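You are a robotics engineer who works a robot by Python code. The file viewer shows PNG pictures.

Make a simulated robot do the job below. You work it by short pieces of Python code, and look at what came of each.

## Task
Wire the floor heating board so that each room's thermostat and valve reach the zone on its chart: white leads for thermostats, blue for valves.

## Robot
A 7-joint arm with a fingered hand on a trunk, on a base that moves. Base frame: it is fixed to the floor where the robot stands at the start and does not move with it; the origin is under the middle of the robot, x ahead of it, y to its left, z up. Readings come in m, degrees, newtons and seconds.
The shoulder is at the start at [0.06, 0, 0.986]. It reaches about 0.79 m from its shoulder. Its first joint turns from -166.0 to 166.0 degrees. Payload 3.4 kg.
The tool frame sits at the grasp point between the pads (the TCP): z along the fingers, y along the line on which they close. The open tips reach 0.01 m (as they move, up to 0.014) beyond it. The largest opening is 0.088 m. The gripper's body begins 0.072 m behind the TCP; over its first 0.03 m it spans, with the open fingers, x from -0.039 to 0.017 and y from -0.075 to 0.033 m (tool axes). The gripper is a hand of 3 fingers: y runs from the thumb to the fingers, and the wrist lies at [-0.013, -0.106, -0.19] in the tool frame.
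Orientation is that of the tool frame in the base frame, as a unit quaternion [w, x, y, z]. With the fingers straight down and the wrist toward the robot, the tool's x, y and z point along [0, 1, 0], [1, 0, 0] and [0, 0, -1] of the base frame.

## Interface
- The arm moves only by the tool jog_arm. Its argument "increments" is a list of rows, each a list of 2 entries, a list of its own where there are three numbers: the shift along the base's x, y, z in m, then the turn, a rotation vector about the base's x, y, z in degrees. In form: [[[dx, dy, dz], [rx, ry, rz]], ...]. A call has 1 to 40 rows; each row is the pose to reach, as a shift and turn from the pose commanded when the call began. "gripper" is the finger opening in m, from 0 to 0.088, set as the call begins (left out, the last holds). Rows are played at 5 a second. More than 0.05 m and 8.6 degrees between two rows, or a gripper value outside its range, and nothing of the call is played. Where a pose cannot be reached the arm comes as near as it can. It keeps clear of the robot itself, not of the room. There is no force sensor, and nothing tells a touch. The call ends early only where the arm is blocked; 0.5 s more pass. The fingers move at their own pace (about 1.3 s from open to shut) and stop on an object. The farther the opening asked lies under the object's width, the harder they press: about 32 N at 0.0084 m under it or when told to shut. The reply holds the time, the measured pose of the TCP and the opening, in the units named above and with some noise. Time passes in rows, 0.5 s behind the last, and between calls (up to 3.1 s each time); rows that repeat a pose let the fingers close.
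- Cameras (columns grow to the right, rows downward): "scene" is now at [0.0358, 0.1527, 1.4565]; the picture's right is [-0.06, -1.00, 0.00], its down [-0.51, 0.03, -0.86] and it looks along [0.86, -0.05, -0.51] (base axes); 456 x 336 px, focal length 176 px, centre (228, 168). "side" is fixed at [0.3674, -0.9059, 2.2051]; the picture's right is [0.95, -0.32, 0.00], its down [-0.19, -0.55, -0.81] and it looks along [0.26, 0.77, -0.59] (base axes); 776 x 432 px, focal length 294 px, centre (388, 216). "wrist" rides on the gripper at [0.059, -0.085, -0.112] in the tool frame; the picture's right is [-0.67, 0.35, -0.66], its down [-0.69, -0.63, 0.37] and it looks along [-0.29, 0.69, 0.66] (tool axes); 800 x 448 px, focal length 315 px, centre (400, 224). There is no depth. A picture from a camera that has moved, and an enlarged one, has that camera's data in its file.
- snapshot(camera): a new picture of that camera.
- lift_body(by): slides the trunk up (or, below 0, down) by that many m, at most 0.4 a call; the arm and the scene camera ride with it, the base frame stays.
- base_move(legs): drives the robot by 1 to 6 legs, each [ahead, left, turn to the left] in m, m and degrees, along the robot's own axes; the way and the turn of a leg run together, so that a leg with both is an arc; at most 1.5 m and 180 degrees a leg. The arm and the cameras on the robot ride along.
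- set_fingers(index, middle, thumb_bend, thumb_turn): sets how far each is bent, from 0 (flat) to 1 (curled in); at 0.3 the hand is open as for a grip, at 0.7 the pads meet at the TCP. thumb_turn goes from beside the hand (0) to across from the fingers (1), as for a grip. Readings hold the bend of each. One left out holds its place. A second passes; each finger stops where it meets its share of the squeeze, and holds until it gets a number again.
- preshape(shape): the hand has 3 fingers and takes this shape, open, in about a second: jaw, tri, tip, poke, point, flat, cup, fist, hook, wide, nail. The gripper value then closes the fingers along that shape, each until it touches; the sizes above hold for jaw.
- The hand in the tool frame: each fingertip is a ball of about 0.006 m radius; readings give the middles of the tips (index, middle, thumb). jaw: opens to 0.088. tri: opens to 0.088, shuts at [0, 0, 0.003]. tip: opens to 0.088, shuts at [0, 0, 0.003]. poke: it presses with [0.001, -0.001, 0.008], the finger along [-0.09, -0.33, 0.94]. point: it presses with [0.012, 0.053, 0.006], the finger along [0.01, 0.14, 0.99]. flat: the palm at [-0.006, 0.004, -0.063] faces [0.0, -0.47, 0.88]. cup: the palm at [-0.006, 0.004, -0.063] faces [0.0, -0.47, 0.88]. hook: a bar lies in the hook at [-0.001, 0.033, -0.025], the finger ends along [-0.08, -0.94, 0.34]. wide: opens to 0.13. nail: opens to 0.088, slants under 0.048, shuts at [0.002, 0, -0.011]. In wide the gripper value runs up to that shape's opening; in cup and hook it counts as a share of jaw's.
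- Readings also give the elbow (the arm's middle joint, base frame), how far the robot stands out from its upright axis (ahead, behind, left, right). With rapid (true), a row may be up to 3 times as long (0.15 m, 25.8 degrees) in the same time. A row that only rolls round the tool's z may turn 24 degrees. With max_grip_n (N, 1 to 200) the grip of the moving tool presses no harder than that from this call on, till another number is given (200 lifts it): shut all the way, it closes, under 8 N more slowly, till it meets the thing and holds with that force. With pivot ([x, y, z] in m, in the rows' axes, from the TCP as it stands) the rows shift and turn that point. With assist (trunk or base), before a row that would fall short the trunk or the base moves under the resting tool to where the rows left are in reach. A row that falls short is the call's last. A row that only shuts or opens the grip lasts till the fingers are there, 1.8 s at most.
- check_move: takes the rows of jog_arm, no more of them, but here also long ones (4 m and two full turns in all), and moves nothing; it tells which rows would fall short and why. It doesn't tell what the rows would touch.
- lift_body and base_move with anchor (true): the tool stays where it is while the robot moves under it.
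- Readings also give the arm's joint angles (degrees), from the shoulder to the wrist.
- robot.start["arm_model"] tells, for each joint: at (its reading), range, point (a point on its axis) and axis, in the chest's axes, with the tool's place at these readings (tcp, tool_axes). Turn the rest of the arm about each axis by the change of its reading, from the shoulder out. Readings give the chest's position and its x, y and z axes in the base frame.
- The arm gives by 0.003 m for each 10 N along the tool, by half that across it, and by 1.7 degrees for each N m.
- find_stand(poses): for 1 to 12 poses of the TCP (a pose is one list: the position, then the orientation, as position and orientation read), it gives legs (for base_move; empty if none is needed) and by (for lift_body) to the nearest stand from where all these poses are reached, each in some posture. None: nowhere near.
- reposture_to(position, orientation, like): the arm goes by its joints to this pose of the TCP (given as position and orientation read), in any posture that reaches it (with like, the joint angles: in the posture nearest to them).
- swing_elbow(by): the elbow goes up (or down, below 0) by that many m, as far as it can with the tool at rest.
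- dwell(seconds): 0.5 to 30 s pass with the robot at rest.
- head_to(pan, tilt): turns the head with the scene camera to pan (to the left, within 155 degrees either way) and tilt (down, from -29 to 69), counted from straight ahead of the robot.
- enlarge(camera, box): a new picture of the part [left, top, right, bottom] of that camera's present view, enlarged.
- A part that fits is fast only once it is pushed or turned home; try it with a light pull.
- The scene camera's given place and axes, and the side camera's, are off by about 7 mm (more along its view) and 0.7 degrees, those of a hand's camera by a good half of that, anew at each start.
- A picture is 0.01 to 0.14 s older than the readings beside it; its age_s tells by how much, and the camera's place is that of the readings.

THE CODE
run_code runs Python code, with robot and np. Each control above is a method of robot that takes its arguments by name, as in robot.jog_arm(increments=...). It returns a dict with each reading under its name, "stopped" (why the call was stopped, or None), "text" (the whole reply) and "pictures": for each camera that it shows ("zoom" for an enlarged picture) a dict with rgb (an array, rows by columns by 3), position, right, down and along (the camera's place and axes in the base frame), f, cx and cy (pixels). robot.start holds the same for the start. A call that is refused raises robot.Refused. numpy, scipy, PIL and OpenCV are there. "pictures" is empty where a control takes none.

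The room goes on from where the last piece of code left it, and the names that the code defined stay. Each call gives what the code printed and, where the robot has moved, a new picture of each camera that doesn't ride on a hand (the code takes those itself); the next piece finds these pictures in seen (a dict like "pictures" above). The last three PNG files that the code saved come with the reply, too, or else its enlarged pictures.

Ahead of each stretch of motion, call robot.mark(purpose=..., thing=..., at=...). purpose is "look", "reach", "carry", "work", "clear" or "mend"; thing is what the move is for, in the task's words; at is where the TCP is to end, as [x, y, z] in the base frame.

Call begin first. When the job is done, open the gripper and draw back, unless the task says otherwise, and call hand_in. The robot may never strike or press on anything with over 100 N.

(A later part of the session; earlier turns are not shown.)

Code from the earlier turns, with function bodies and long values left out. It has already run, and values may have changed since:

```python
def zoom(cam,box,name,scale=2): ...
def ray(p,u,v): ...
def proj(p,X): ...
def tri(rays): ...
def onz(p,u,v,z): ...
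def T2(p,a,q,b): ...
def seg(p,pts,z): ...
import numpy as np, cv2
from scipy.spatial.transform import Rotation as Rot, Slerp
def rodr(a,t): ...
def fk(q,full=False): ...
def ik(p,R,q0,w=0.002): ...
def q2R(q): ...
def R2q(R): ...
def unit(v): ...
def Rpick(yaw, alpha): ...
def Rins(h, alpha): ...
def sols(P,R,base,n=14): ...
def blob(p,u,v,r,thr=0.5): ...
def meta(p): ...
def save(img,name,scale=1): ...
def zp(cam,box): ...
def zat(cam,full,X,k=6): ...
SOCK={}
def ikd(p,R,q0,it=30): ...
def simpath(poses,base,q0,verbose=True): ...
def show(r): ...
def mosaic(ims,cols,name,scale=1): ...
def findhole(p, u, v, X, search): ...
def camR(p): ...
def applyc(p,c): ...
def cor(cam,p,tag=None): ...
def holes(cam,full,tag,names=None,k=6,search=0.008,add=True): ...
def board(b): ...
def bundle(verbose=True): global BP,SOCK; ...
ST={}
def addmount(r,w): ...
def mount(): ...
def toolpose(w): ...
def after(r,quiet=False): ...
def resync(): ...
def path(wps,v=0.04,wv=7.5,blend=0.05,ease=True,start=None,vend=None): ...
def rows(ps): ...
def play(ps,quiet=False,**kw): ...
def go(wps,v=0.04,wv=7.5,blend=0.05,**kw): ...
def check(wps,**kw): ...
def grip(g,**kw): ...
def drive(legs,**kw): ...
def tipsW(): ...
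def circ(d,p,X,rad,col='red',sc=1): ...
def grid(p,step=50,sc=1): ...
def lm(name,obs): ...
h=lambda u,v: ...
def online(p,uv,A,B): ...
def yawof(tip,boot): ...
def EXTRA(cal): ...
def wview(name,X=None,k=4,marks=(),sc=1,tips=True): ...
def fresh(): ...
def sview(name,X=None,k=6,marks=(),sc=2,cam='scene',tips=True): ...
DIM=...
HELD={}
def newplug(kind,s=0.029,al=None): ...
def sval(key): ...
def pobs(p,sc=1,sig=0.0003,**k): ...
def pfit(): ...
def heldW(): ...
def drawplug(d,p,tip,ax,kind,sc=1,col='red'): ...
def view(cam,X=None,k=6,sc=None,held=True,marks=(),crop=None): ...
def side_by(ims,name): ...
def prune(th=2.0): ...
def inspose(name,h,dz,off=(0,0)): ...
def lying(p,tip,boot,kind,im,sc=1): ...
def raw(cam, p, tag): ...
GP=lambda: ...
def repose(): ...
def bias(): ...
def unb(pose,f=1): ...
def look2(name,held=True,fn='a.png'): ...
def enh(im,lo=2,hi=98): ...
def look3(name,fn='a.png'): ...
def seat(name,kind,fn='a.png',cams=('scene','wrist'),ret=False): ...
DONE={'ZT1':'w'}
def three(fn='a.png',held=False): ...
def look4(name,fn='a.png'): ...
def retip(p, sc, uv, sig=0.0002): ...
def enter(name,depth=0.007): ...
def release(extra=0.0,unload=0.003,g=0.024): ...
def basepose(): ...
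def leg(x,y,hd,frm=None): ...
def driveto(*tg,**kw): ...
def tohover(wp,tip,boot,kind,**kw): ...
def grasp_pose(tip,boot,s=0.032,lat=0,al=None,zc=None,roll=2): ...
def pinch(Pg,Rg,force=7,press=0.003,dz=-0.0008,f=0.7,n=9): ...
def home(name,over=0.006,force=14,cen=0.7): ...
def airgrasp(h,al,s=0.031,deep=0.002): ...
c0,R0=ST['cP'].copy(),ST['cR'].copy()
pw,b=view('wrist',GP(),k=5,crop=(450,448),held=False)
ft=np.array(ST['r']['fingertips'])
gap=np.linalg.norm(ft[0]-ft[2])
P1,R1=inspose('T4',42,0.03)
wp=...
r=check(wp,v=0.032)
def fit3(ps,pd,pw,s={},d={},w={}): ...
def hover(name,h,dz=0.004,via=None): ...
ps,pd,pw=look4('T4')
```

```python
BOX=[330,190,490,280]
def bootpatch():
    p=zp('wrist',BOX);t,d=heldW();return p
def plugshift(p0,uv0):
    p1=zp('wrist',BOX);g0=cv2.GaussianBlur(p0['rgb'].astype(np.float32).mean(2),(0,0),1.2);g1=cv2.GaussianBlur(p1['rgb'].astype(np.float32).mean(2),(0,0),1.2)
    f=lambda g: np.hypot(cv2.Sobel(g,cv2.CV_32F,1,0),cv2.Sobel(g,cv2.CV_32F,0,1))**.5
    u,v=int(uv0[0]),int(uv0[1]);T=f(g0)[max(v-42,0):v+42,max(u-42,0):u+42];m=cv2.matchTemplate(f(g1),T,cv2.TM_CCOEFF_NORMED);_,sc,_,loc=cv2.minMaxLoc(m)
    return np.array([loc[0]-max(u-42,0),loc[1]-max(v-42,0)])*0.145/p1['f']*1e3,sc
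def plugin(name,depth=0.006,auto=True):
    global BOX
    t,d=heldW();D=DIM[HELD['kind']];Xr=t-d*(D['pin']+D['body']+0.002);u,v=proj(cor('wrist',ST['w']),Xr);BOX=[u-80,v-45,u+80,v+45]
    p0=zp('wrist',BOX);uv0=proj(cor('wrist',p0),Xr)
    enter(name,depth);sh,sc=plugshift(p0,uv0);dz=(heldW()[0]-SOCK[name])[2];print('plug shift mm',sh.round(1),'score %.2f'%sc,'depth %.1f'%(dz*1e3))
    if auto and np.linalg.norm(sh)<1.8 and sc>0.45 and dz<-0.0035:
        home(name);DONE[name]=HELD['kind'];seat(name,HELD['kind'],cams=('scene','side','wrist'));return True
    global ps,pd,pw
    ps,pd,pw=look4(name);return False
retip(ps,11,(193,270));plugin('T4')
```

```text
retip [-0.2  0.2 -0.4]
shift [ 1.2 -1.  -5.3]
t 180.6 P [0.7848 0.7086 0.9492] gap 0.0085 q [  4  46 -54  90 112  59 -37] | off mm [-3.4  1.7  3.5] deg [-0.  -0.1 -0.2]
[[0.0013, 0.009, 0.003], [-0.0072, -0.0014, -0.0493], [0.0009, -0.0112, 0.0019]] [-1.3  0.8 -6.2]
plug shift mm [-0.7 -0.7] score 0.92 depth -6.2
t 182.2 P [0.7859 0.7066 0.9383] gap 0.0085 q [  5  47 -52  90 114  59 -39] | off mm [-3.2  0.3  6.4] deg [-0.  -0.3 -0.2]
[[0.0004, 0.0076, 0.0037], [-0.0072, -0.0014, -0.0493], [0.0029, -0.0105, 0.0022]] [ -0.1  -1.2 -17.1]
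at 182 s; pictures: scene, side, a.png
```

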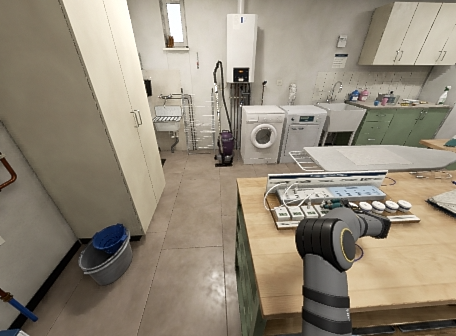

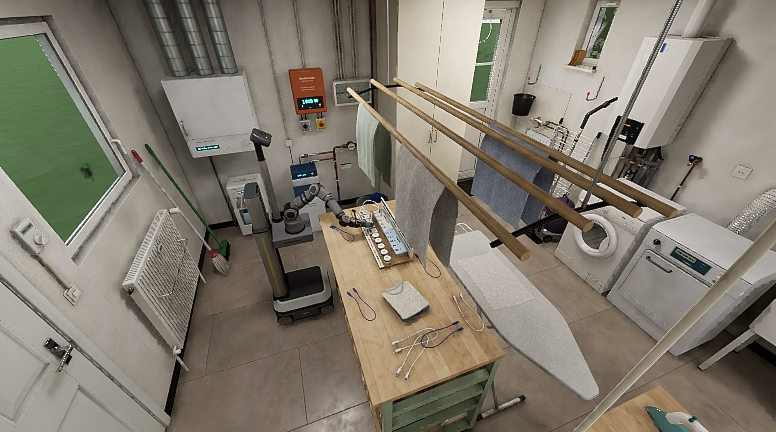

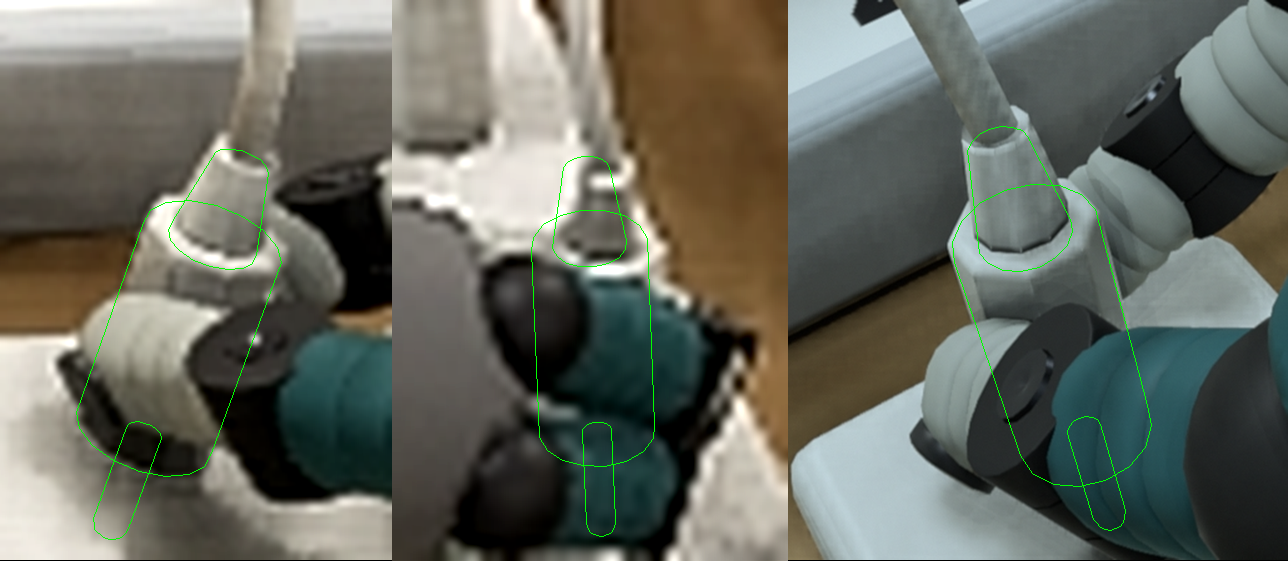

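```python
HELD.clear()
pre,back=release(unload=0.005)
Rt=Rpick(-140,47);sl=Slerp([0,1],Rot.from_matrix([back[1],Rt]))
wp=[(back[0]+[0,0,0.005],back[1]),(np.array([0.71,0.70,1.06]),sl(0.3).as_matrix()),(np.array([0.63,0.79,1.04]),Rt)]
ps_=pre+path(wp,blend=0.025,start=pre[-1])
r=robot.check_move(increments=rows(ps_));print(r['text'].split('\n')[0],len(ps_))
if 'every row' in r['text']:
    robot.mark(purpose='clear',thing='white lead',at=wp[-1][0].tolist())
    play(ps_,gripper=0.024)
    side_by(seat('T4','w',cams=('scene','side'),ret=True)+seat('ZT2','w',cams=('scene',),ret=True),'a.png')
    view('scene',np.array([0.8,0.80,0.93]),k=4,held=False)[1].save('b.png')
```

```text
every row is in reach 19
t 186.5 P [0.6292 0.791  1.0423] gap 0.0227 q [ -51   70 -108   92   27   67  -11] | off mm [-0.8  1.   2.3] deg [ 0.   0.1 -0.3]
at 187 s; pictures: scene, side, a.png, b.png
```

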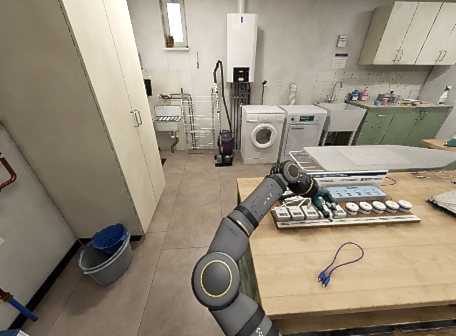

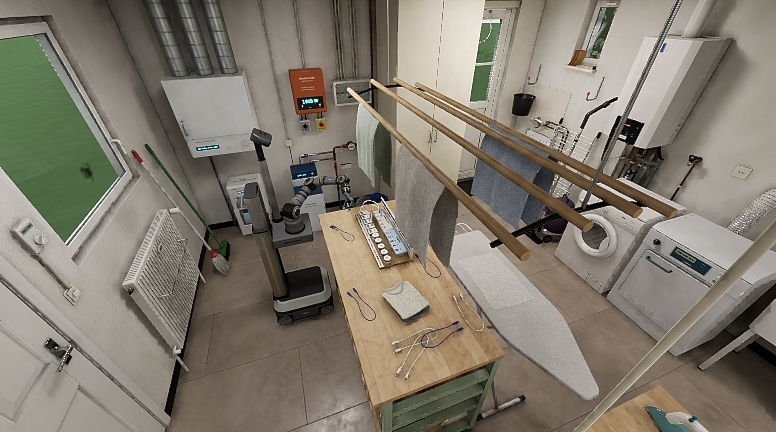

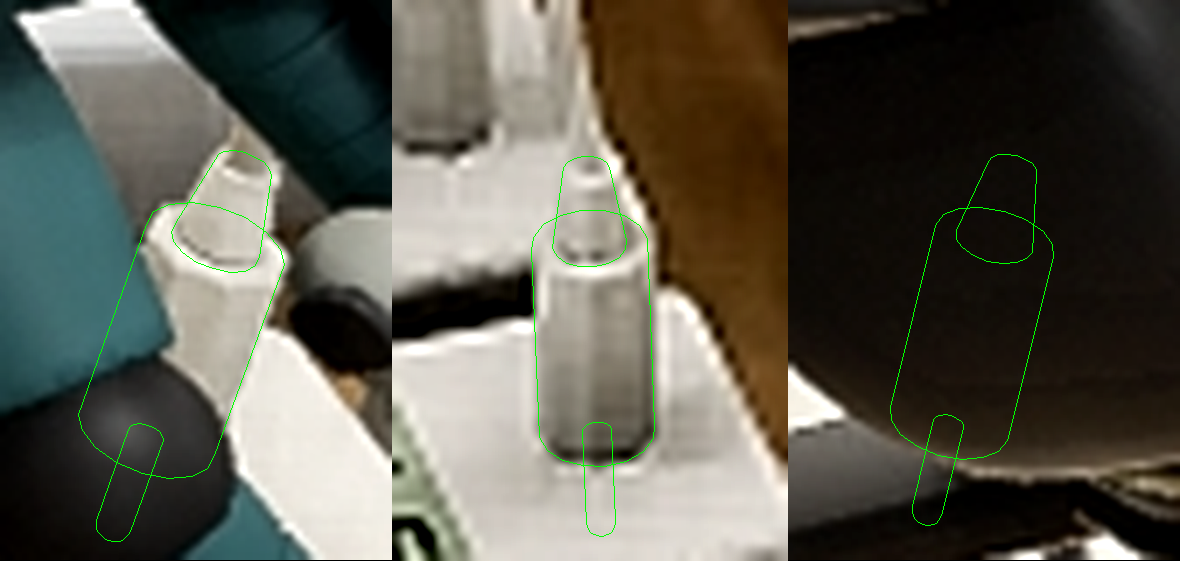

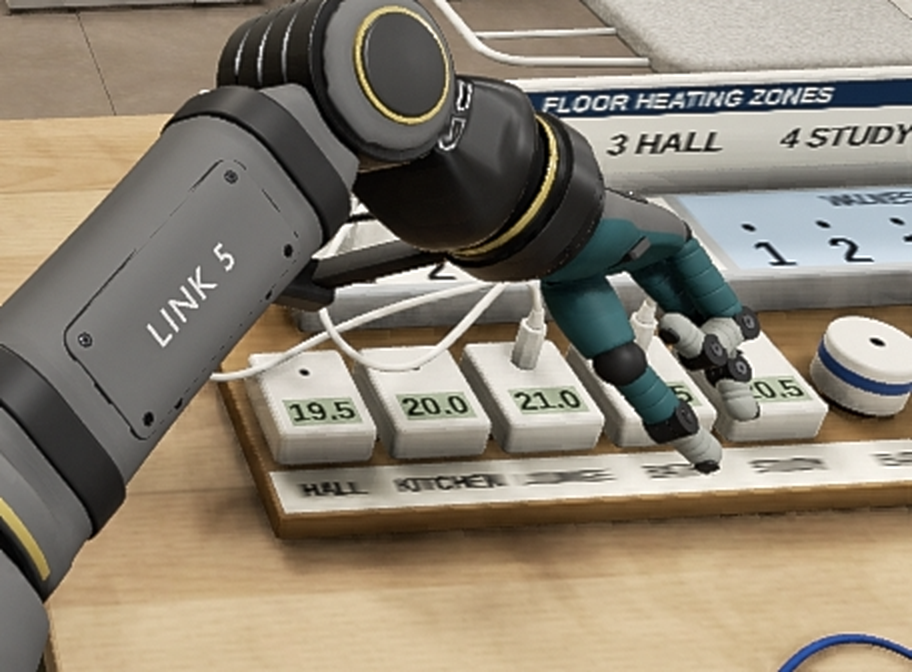

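```python
robot.mark(purpose='reach',thing='white lead',at=[0.625,-0.30,0.89])
driveto((0.205,-0.11,0))
X=np.array([0.635,-0.31,0.888])
ps,a=view('scene',X,crop=(230,170),sc=3.5,held=False);pd,c=view('side',X,crop=(200,160),sc=3.7,held=False);side_by([a,c],'a.png')
```

```text
t 192.2 P [ 0.6229 -0.3183  1.0433] gap 0.0227 q [ -51   70 -108   92   27   67  -11]
base [ 0.1989 -0.124  -0.6614]
at 192 s; pictures: scene, side, a.png
```

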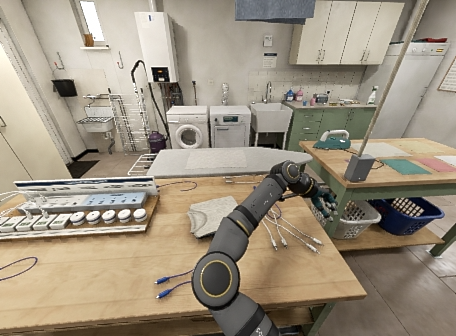

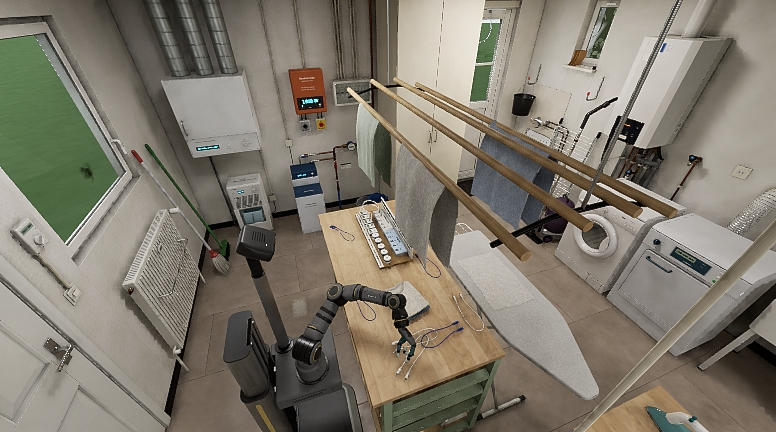

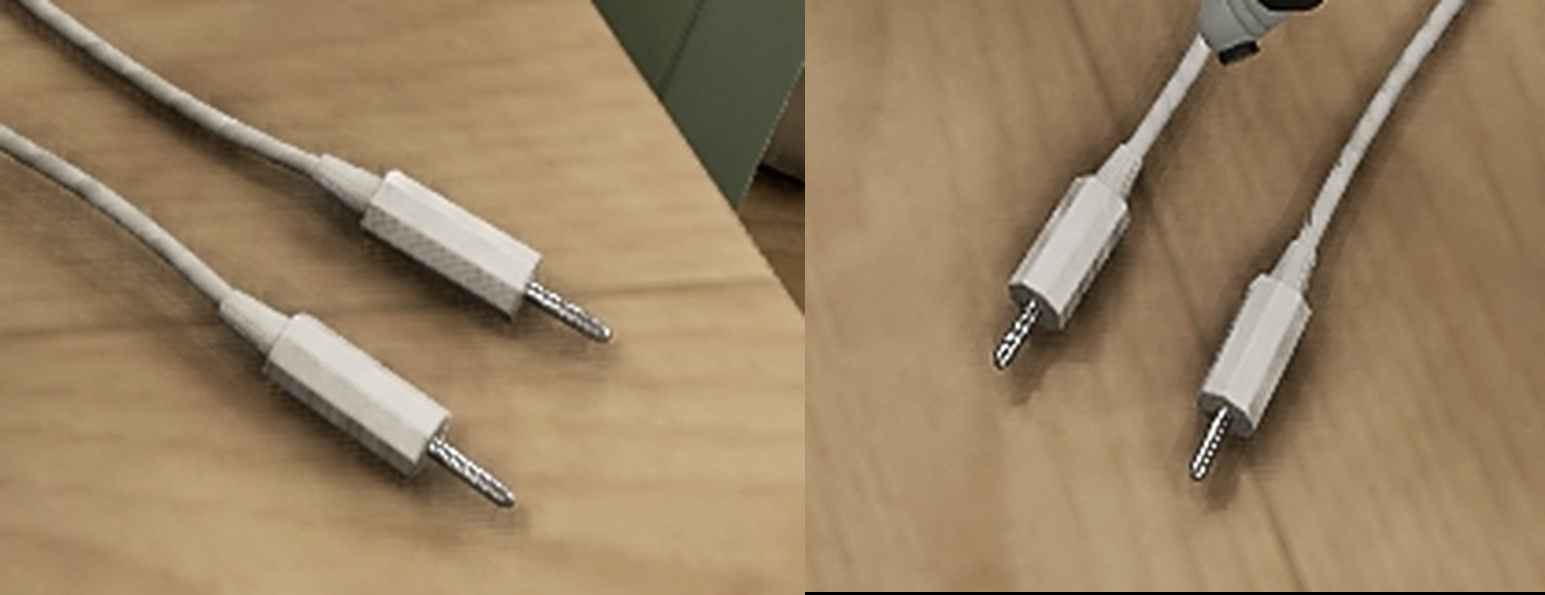

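```python
def tri2(ps,s1,pd,s2,off,t1,b1,t2,b2):
    t,e1=tri([ray(ps,t1[0]/s1,t1[1]/s1),ray(pd,(t2[0]-off)/s2,t2[1]/s2)]);b,e2=tri([ray(ps,b1[0]/s1,b1[1]/s1),ray(pd,(b2[0]-off)/s2,b2[1]/s2)])
    print(t,b,'len %.4f yaw %.1f'%(np.linalg.norm(t-b),yawof(t,b)),'err %.1f %.1f'%(e1[0]*1e3,e2[0]*1e3));return t,b
tP,bP=tri2(ps,3.5,pd,3.7,805,(611,338),(319,168),(1196,479),(1304,247))
AL=47;ZA=0.8865
Pg,Rg=grasp_pose(tP,bP)
def descend(pre,Pg,Rg,tip,boot,kind,rowspre=(),**kw):
    b=(ST['P']-ST['cP'])*0.6;b[2]=0.0012
    st=rowspre[-1] if rowspre else None
    top=Pg-b+[0,0,0.02]
    ps_=list(rowspre)+path(list(pre)+[(top+[0,0,0.03],Rg),(top,Rg)],blend=0.025,start=st)[:-1]+[(Pg-b+[0,0,z],Rg) for z in (0.021,0.011,0.004,0.0)]
    r=robot.check_move(increments=rows(ps_[:40]))
    if 'every row' not in r['text']: print(r['text']);return False
    ok=play(ps_,**kw);print(np.round(tipsW()[0],4),np.round(tipsW()[2],4),'err',np.round((ST['P']-Pg)*1e3,1))
    global pw,imA
    pw,imA=view('wrist',GP(),k=5,crop=(450,448),held=False);lying(pw,tip,boot,kind,imA);return ok
def shut(force,press=0.003,n=7,corr=(0,0,0)):
    c0,Rg=ST['cP'].copy()+corr,ST['cR'].copy();fs=[0,0]+list(np.clip(np.linspace(0.1,1.15,n-2),0,1))
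    play([(c0-[0,0,press*f],Rg) for f in fs],gripper=0.0,max_grip_n=force)
    ft=np.array(ST['r']['fingertips']);gap=np.linalg.norm(ft[0]-ft[2]);print(ft.tolist(),np.round(tipsW()[0],4),np.round(tipsW()[2],4),'gap %.4f'%gap)
    _,b=view('wrist',GP(),k=5,crop=(450,448),held=False);side_by([imA,b],'a.png');return 0.0175<gap<0.0245
if descend([],Pg,Rg,tP,bP,'w'):
    if np.linalg.norm((ST['P']-Pg)[:2])<0.0035: shut(12)
    else: imA.save('a.png')
```

```text
[ 0.6266 -0.3426  0.8863] [ 0.6627 -0.3083  0.8866] len 0.0498 yaw -136.6 err 0.1 0.0
t 194.4 P [ 0.6526 -0.3215  0.8896] gap 0.0227 q [-53  82 -92 102  36  50   0] | off mm [ 0.4 -1.2  2. ] deg [-0.  -0.2 -0.2]
[ 0.6627 -0.3369  0.8876] [ 0.6391 -0.3098  0.8868] err [ 0.7 -1.6  0.8]
t 196.9 P [ 0.6527 -0.3196  0.8882] gap 0.0078 q [-54  84 -92 102  37  50  -1] | off mm [0.5 0.7 3.6] deg [-0.2 -0.3 -0. ]
[[0.0017, 0.0084, 0.0031], [-0.0076, -0.0025, -0.0499], [-0.0005, -0.011, 0.002]] [ 0.6578 -0.3265  0.8852] [ 0.6439 -0.3129  0.8867] gap 0.0196
at 197 s; pictures: scene, side, a.png
```

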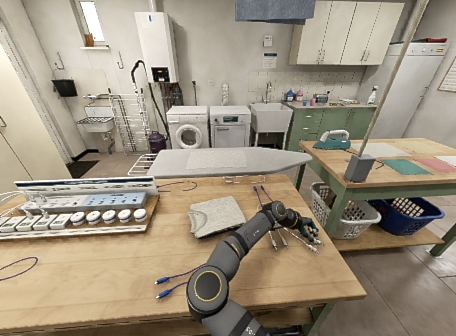

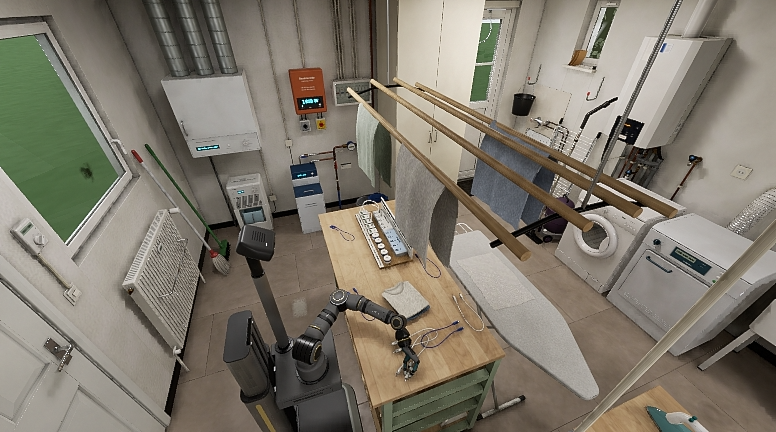

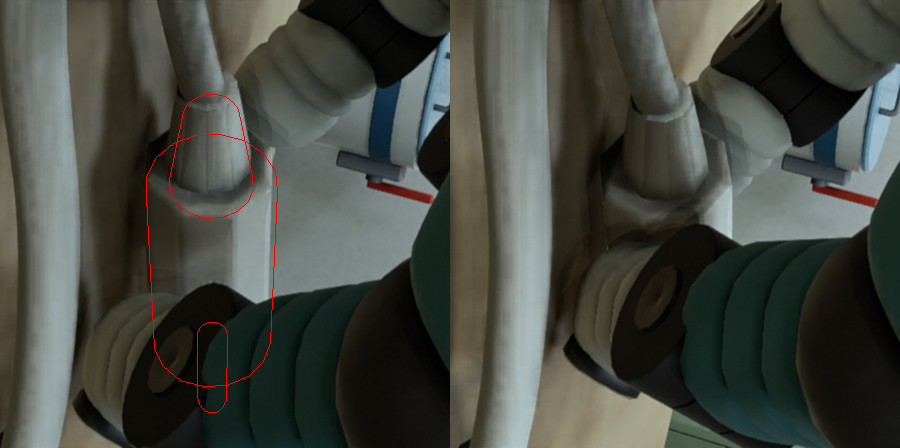

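```python
c0,R0=ST['cP'].copy(),ST['cR'].copy()
Rc=Rpick(-90,77);sl=Slerp([0,1],Rot.from_matrix([R0,Rc]))
wp=[(c0+[-0.01,-0.008,0.035],R0),(np.array([0.555,-0.37,1.0]),sl(0.3).as_matrix()),(np.array([0.57,-0.32,1.2]),sl(0.7).as_matrix()),(np.array([0.59,-0.26,1.365]),Rc)]
r=check(wp)
if 'every row' in r['text']:
    robot.mark(purpose='carry',thing='white lead',at=(SOCK['ZT3']+[0,0,0.018]).tolist())
    go(wp,blend=0.035);print(ST['r']['fingertips'])
    pw,b=view('wrist',GP(),k=5,crop=(450,448),held=False);pd,c=view('side',np.array([0.72,-0.25,1.0]),k=3.3,sc=1,held=False);side_by([c,b],'a.png')
```

```text
every row is in reach
fingertips at the last pose, as now bent (base frame): [[0.597, -0.265, 1.364], [0.588, -0.216, 1.384], [0.577, -0.264, 1.366]]
t 201.0 P [ 0.5888 -0.2596  1.3644] gap 0.0079 q [ -87   41 -137   76   13   54  -64] | off mm [-1.2  0.4 -0.6] deg [ 0.2 -0.2 -0.3]
[[0.0017, 0.0084, 0.0031], [-0.0076, -0.0025, -0.0499], [0.0001, -0.0117, 0.0012]]
at 201 s; pictures: scene, side, a.png
```

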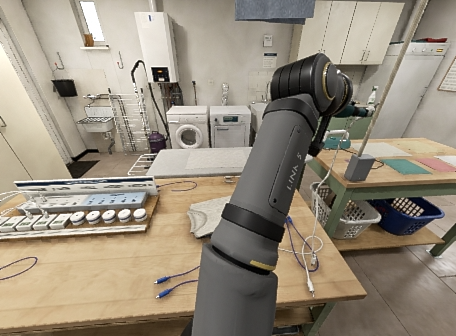

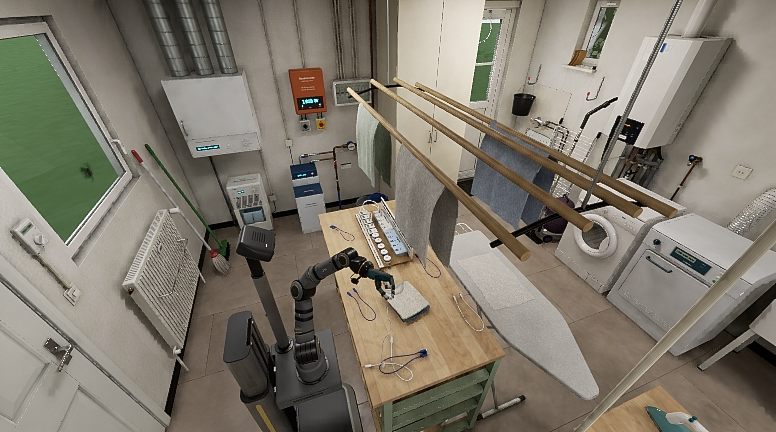

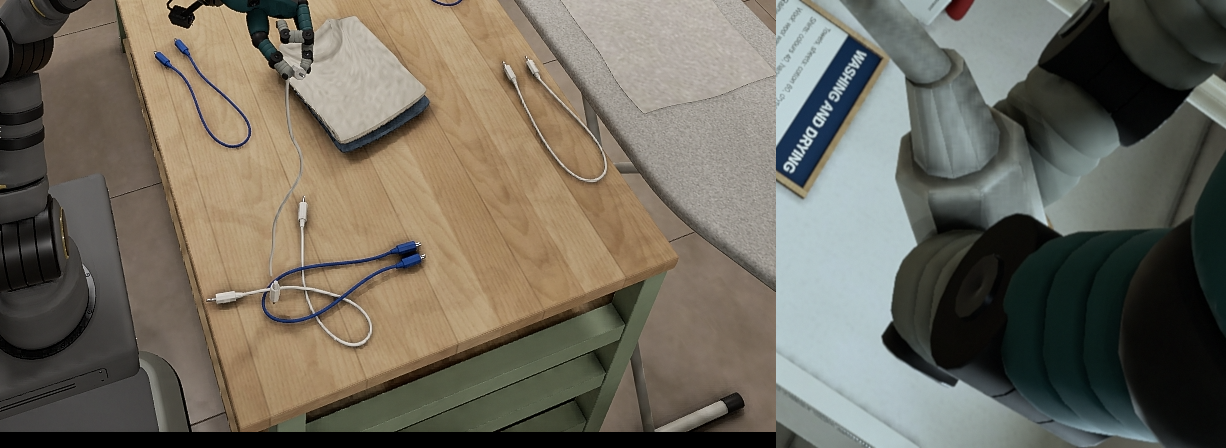

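```python
fresh()
ps,a=view('scene',np.array([0.58,-0.24,0.92]),k=3.5,sc=1.6,held=False);pd,c=view('side',np.array([0.6,-0.25,0.92]),k=5.5,sc=1.1,held=False);side_by([a,c],'a.png')
pw,b=view('wrist',GP(),k=5,crop=(450,448),held=False);ps2,a=view('scene',GP(),crop=(150,150),sc=3,held=False);side_by([a,b],'b.png')
```

```text
at 205 s; pictures: a.png, b.png
```

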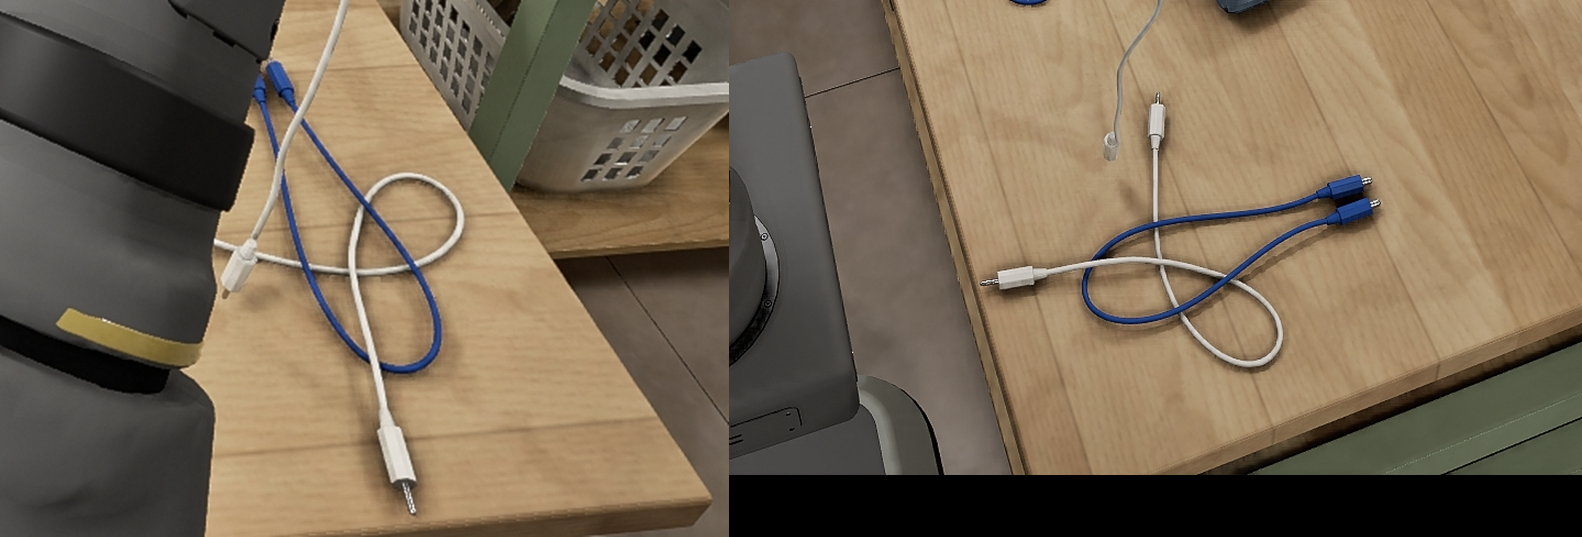

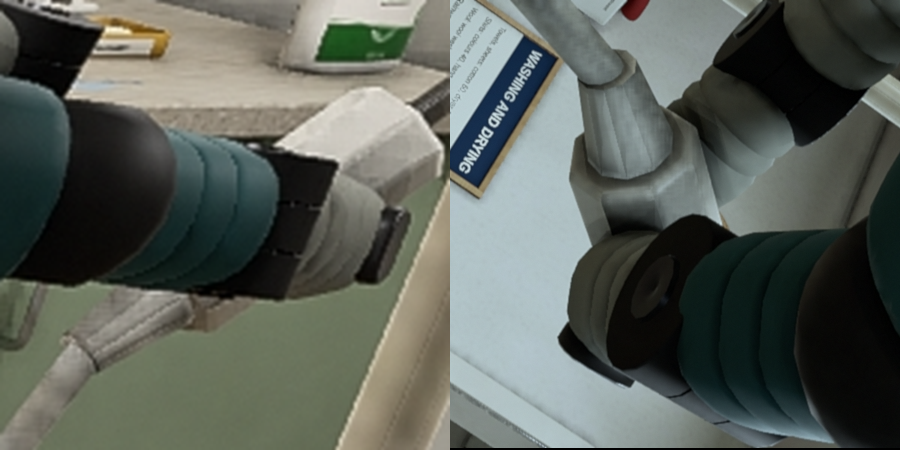

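```python
driveto((0.207,0.865,-0.4));print(ST['r']['fingertips'])
pw,b=view('wrist',GP(),k=5,crop=(450,448),held=False);b.save('a.png')
view('scene',np.array([0.8,0.80,0.93]),k=4,held=False)[1].save('b.png')
```

```text
t 213.3 P [0.6019 0.7436 1.3649] gap 0.0071 q [ -87   41 -137   76   13   54  -64]
base [ 0.2115  0.8821 -0.9003]
[[0.0012, 0.01, 0.0032], [-0.0076, -0.0025, -0.0499], [0.0001, -0.0117, 0.0012]]
at 214 s; pictures: scene, side, a.png, b.png
```

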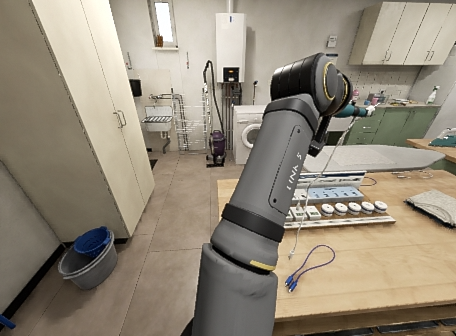

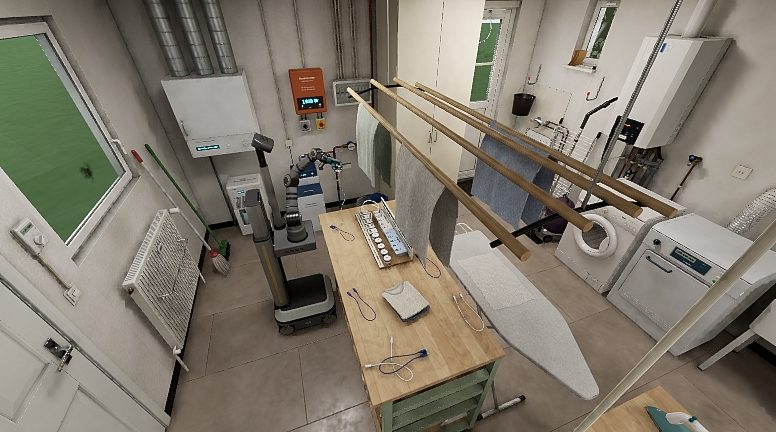

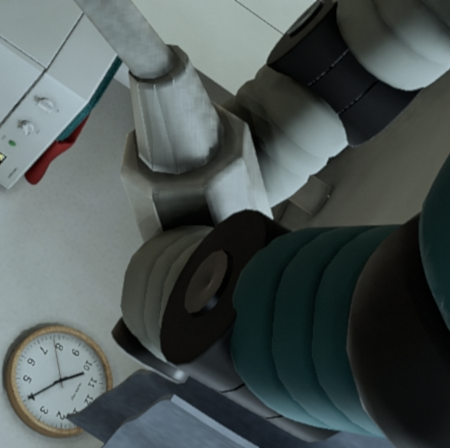

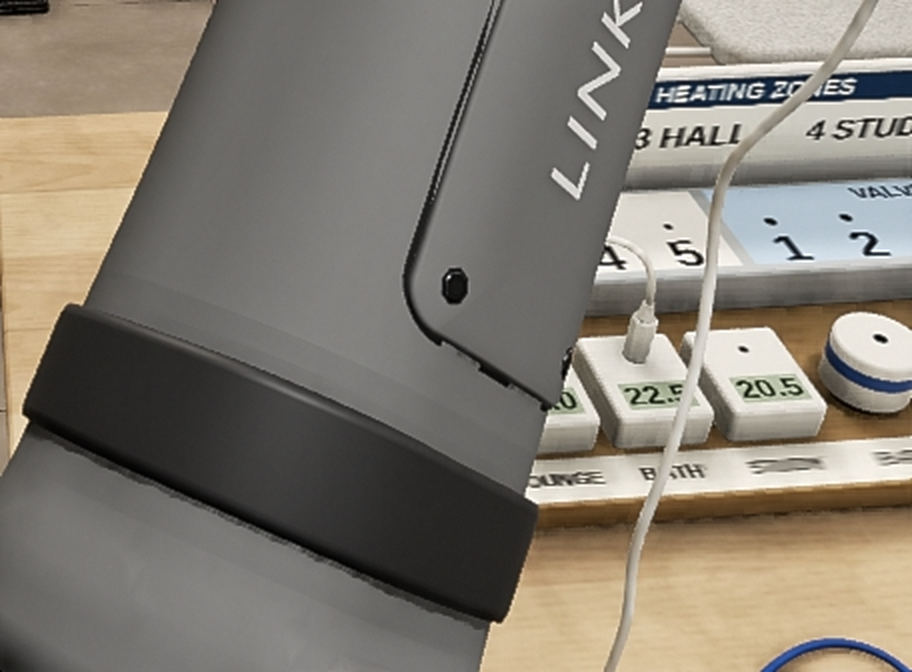

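```python
AL=36;newplug('w',s=0.030,al=36)
c0,R0=ST['cP'].copy(),ST['cR'].copy()
P1,R1=inspose('ZT3',58,0.03)
sl=Slerp([0,1],Rot.from_matrix([R0,R1]))
wp=[(np.array([0.615,0.755,1.29]),sl(0.03).as_matrix()),(np.array([0.68,0.765,1.17]),sl(0.3).as_matrix()),(np.array([0.79,0.76,1.07]),sl(0.75).as_matrix()),(P1+[-0.012,0,0.03],sl(0.98).as_matrix()),(P1,R1)]
r=check(wp,v=0.032)
if 'every row' in r['text']:
    go(wp,v=0.032,blend=0.025);print(ST['r']['fingertips'])
    ps,pd,pw=three()
```

```text
every row is in reach
fingertips at the last pose, as now bent (base frame): [[0.888, 0.74, 0.989], [0.853, 0.706, 1.014], [0.87, 0.749, 0.99]]
t 222.7 P [0.877  0.7418 0.9908] gap 0.0001 q [ -4  46 -48  75 100  57 -25] | off mm [-3.2  0.2 -0.4] deg [-0.1  0.   0. ]
[[0.0019, 0.0027, 0.0026], [-0.0073, -0.0028, -0.0426], [-0.0016, -0.0074, 0.0034]]
at 223 s; pictures: scene, side, a.png
```

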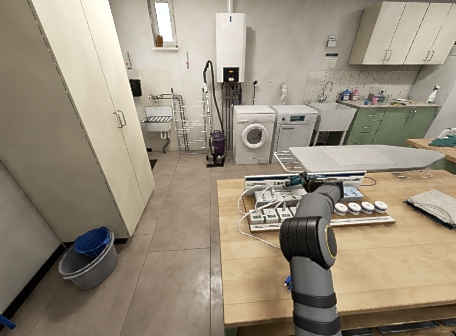

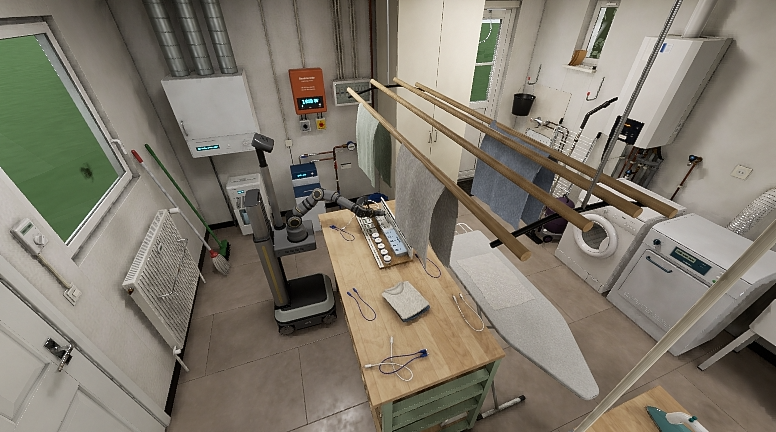

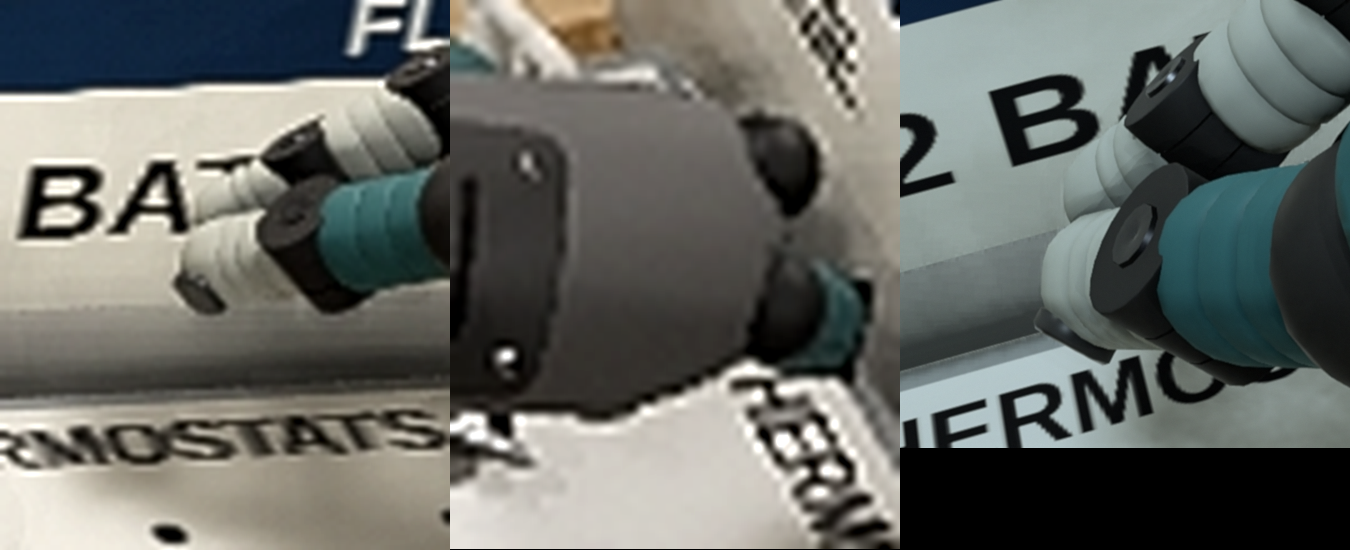

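```python
HELD.clear();fresh()
view('scene',np.array([0.75,0.85,0.9]),k=3.5,held=False)[1].save('a.png')
pd,c=view('side',np.array([0.7,0.8,0.9]),k=6,sc=2,held=False);c.save('b.png')
```

```text
at 225 s; pictures: a.png, b.png
```

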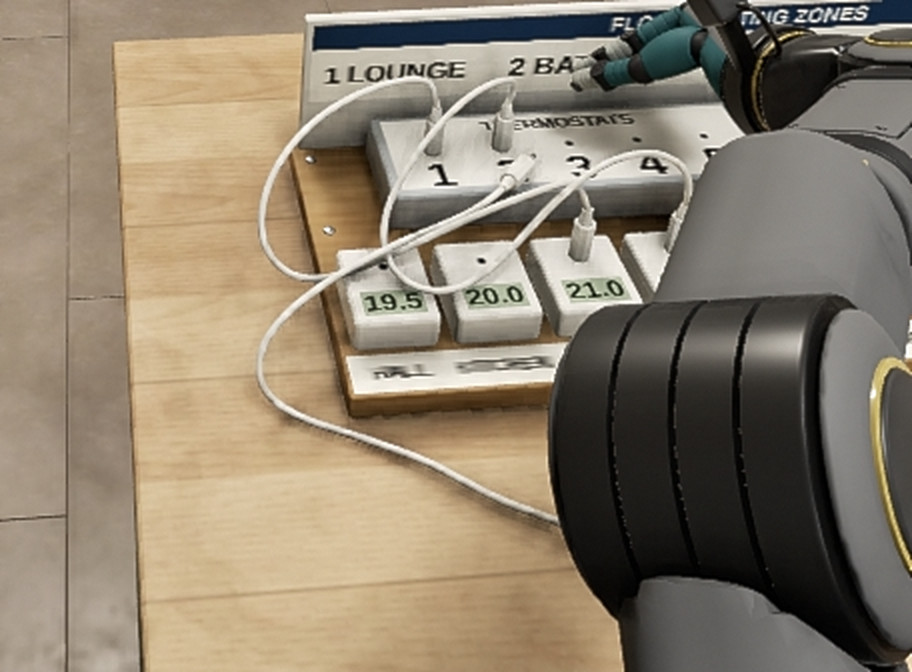

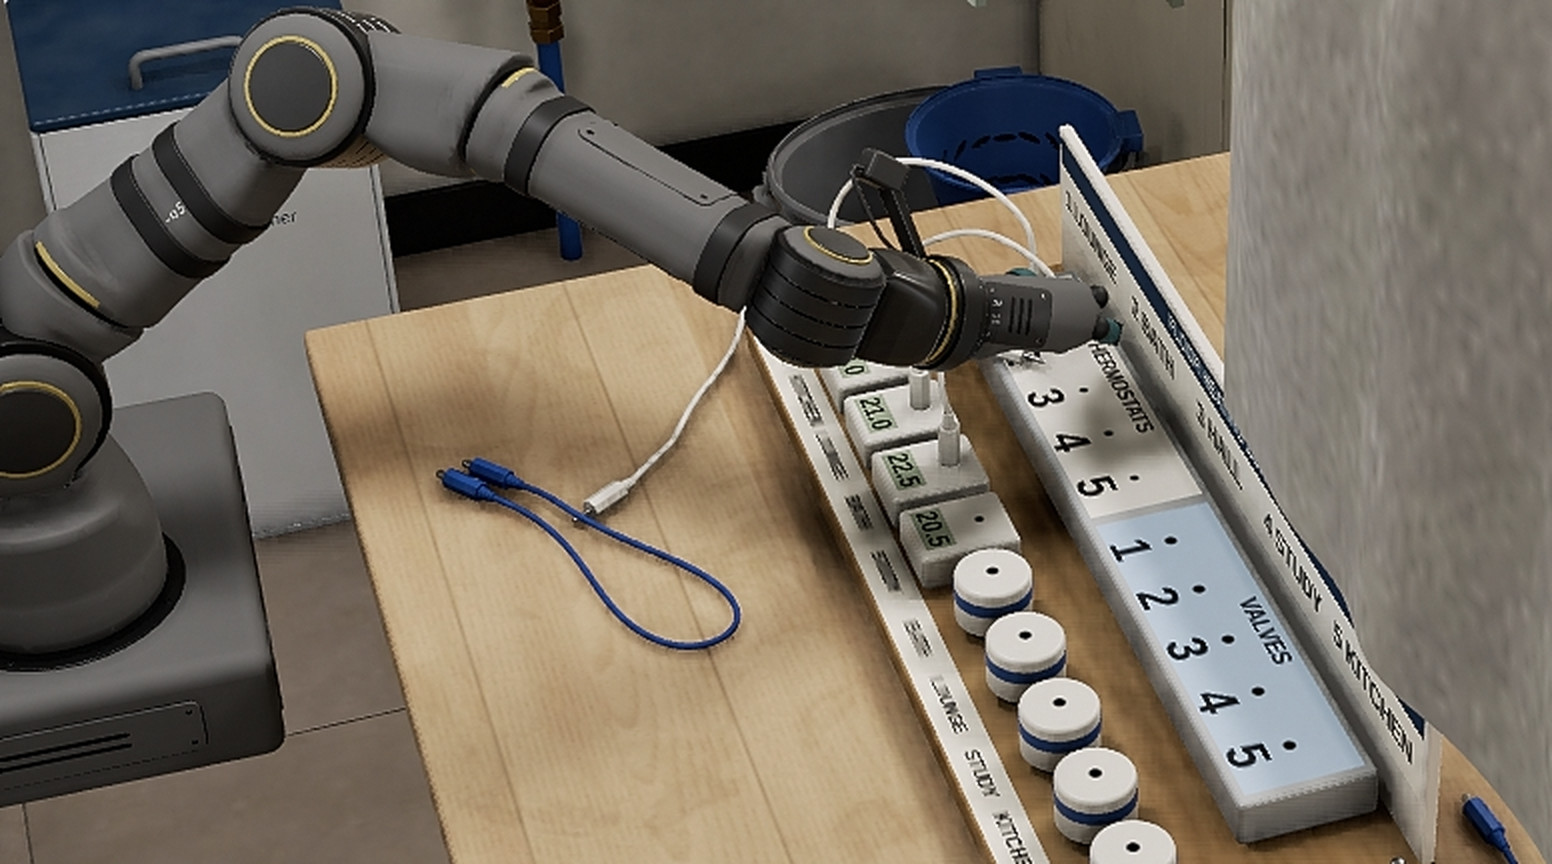

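```python
X=np.array([0.845,0.79,0.937])
ps,a=view('scene',X,crop=(150,110),sc=4.5,held=False);pw,b=view('wrist',X,k=2.2,held=False);side_by([a,b],'a.png')
```

```text
at 226 s; pictures: a.png
```

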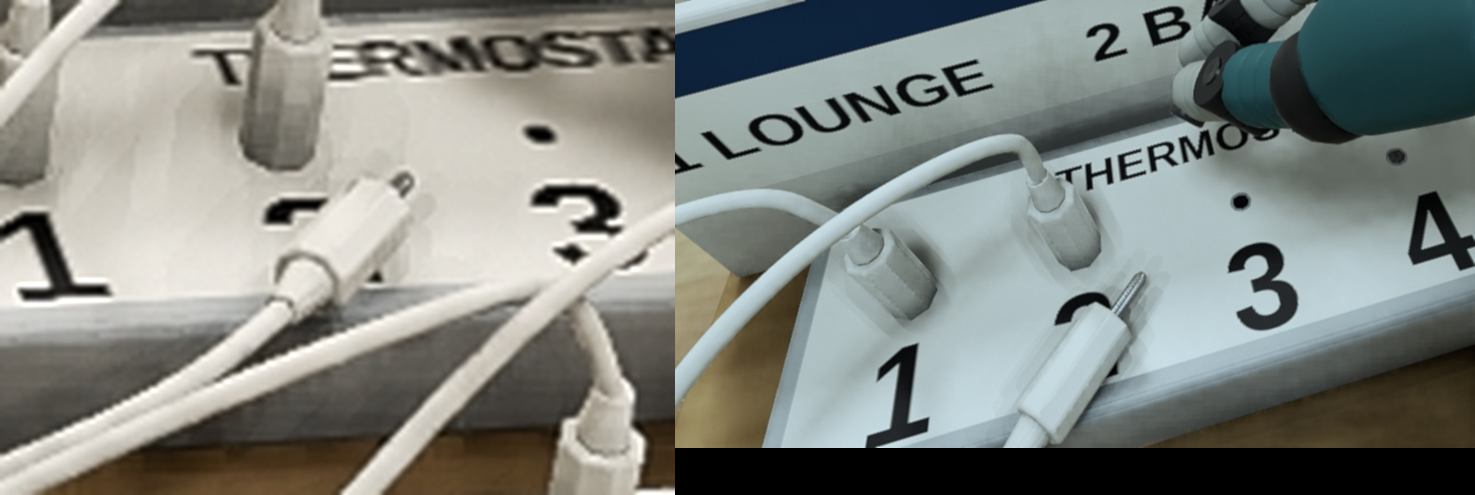

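```python
tA,e1=tri([ray(ps,410/4.5,173/4.5),ray(pw,468,272)]);rA,e2=tri([ray(ps,306/4.5,277/4.5),ray(pw,365,419)])
print(tA,e1,rA,e2,np.linalg.norm(tA-rA),yawof(tA,rA))
print(onz(pw,468,272,0.9364),onz(pw,365,419,0.9364),onz(ps,410/4.5,173/4.5,0.9364),onz(ps,306/4.5,277/4.5,0.9364))
print('box front edge',onz(pw,1150-675,400,0.9304),onz(pw,1400-675,318,0.9304),'chart foot',onz(pw,870-675,160,0.99))
```

```text
[0.8647 0.772  0.9361] [np.float64(3.1248144564044895e-05), np.float64(3.1248144564328644e-05)] [0.8369 0.7979 0.9385] [np.float64(0.0002692384408734906), np.float64(0.00026923844087370683)] 0.03811651842279129 -43.007400360048926
[0.8645 0.7719 0.9364] [0.8375 0.7984 0.9364] [0.8643 0.7722 0.9364] [0.8396 0.7971 0.9364]
box front edge [0.8373 0.7746 0.9304] [0.8397 0.7134 0.9304] chart foot [0.8762 0.8189 0.99  ]
at 226 s; pictures: none, as the robot has not moved
```

```python
AL=42;bA=rA+unit(rA-tA)*0.0105
Pg,Rg=grasp_pose(tA,bA,s=0.029,zc=0.9372)
c0,R0=ST['cP'].copy(),ST['cR'].copy();sl=Slerp([0,1],Rot.from_matrix([R0,Rg]))
b=(ST['P']-ST['cP'])*0.6;b[2]=0.0012
wp=[(c0+[-0.02,0,0.04],sl(0.1).as_matrix()),(Pg+[-0.005,-0.01,0.11],sl(0.7).as_matrix()),(Pg-b+[0,0,0.06],Rg),(Pg-b+[0,0,0.02],Rg)]
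r=check(wp+[(Pg,Rg)],v=0.03)
if 'every row' in r['text']:
    robot.mark(purpose='mend',thing='white lead',at=Pg.tolist())
    pw=tohover(wp,tA,bA,'w',v=0.03,blend=0.02,gripper=0.022)
    save(ST['w']['rgb'],'b.png')
```

```text
every row is in reach
fingertips at the last pose, as now bent (base frame): [[0.845, 0.796, 0.936], [0.82, 0.807, 0.977], [0.84, 0.788, 0.938]]
t 230.6 P [0.8419 0.7952 0.9577] gap 0.0208 q [ -29   31  -52   96   87   34 -134] | off mm [-2.9  1.6 -0.7] deg [0.1 0.1 0.2]
[[0.0004, 0.0167, 0.0043], [-0.0076, -0.0028, -0.0385], [-0.0003, -0.0174, 0.0022]]
at 231 s; pictures: scene, side, a.png, b.png
```

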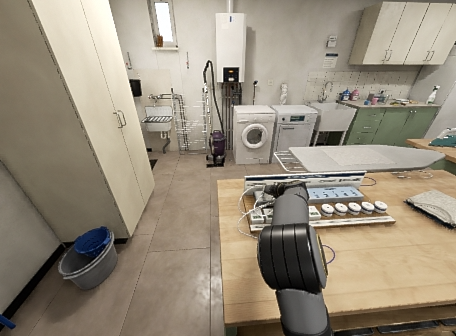

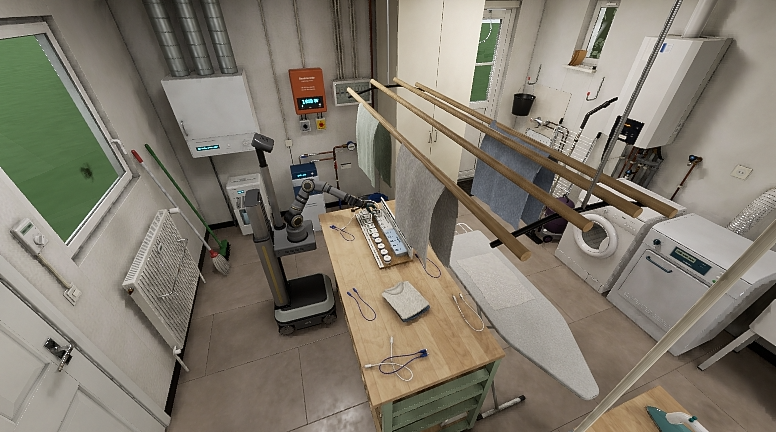

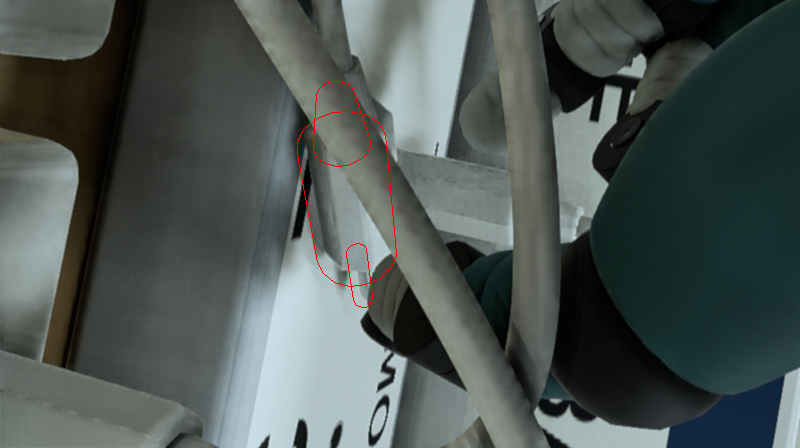

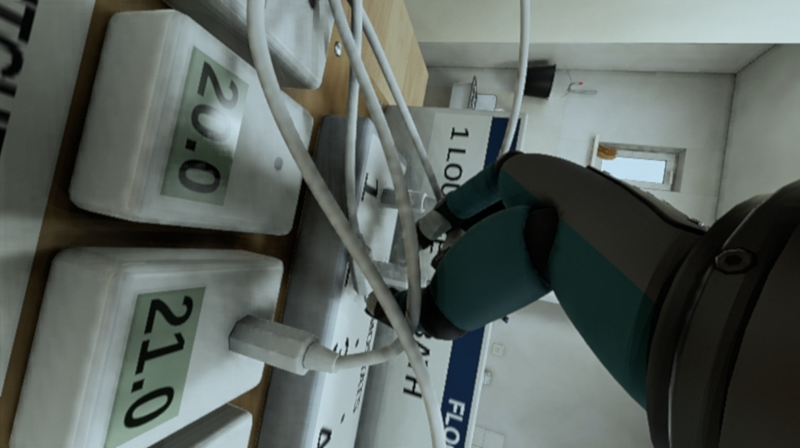

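```python
b=(ST['P']-ST['cP'])*0.9;b[2]=0.0005
robot.mark(purpose='reach',thing='white lead',at=Pg.tolist())
go([(Pg-b,Rg)],v=0.008);print(np.round(tipsW()[0],4),np.round(tipsW()[2],4),'err',np.round((ST['P']-Pg)*1e3,1))
pw,imA=view('wrist',GP(),k=5,crop=(450,448),held=False);lying(pw,tA,bA,'w',imA)
if np.linalg.norm((ST['P']-Pg))<0.003: print(shut(9,press=0.0015,n=6))
else: imA.save('a.png')
```

```text
t 231.8 P [0.8433 0.7933 0.9389] gap 0.0208 q [ -28   32  -50   97   92   33 -139] | off mm [-2.1  1.1 -0.3] deg [0.  0.2 0.2]
[0.8566 0.8038 0.936 ] [0.8328 0.7794 0.9369] err [ 0.5 -0.4 -0.8]
t 234.2 P [0.8418 0.7945 0.9409] gap 0.0024 q [ -28   32  -50   97   92   33 -140] | off mm [-3.6  2.3  3.2] deg [ 0.  -0.1 -0. ]
[[0.0005, 0.0074, 0.0049], [-0.0066, -0.0019, -0.0491], [-0.0016, -0.0122, 0.0031]] [0.8491 0.798  0.9372] [0.8359 0.7834 0.9392] gap 0.0198
True
at 234 s; pictures: scene, side, a.png
```

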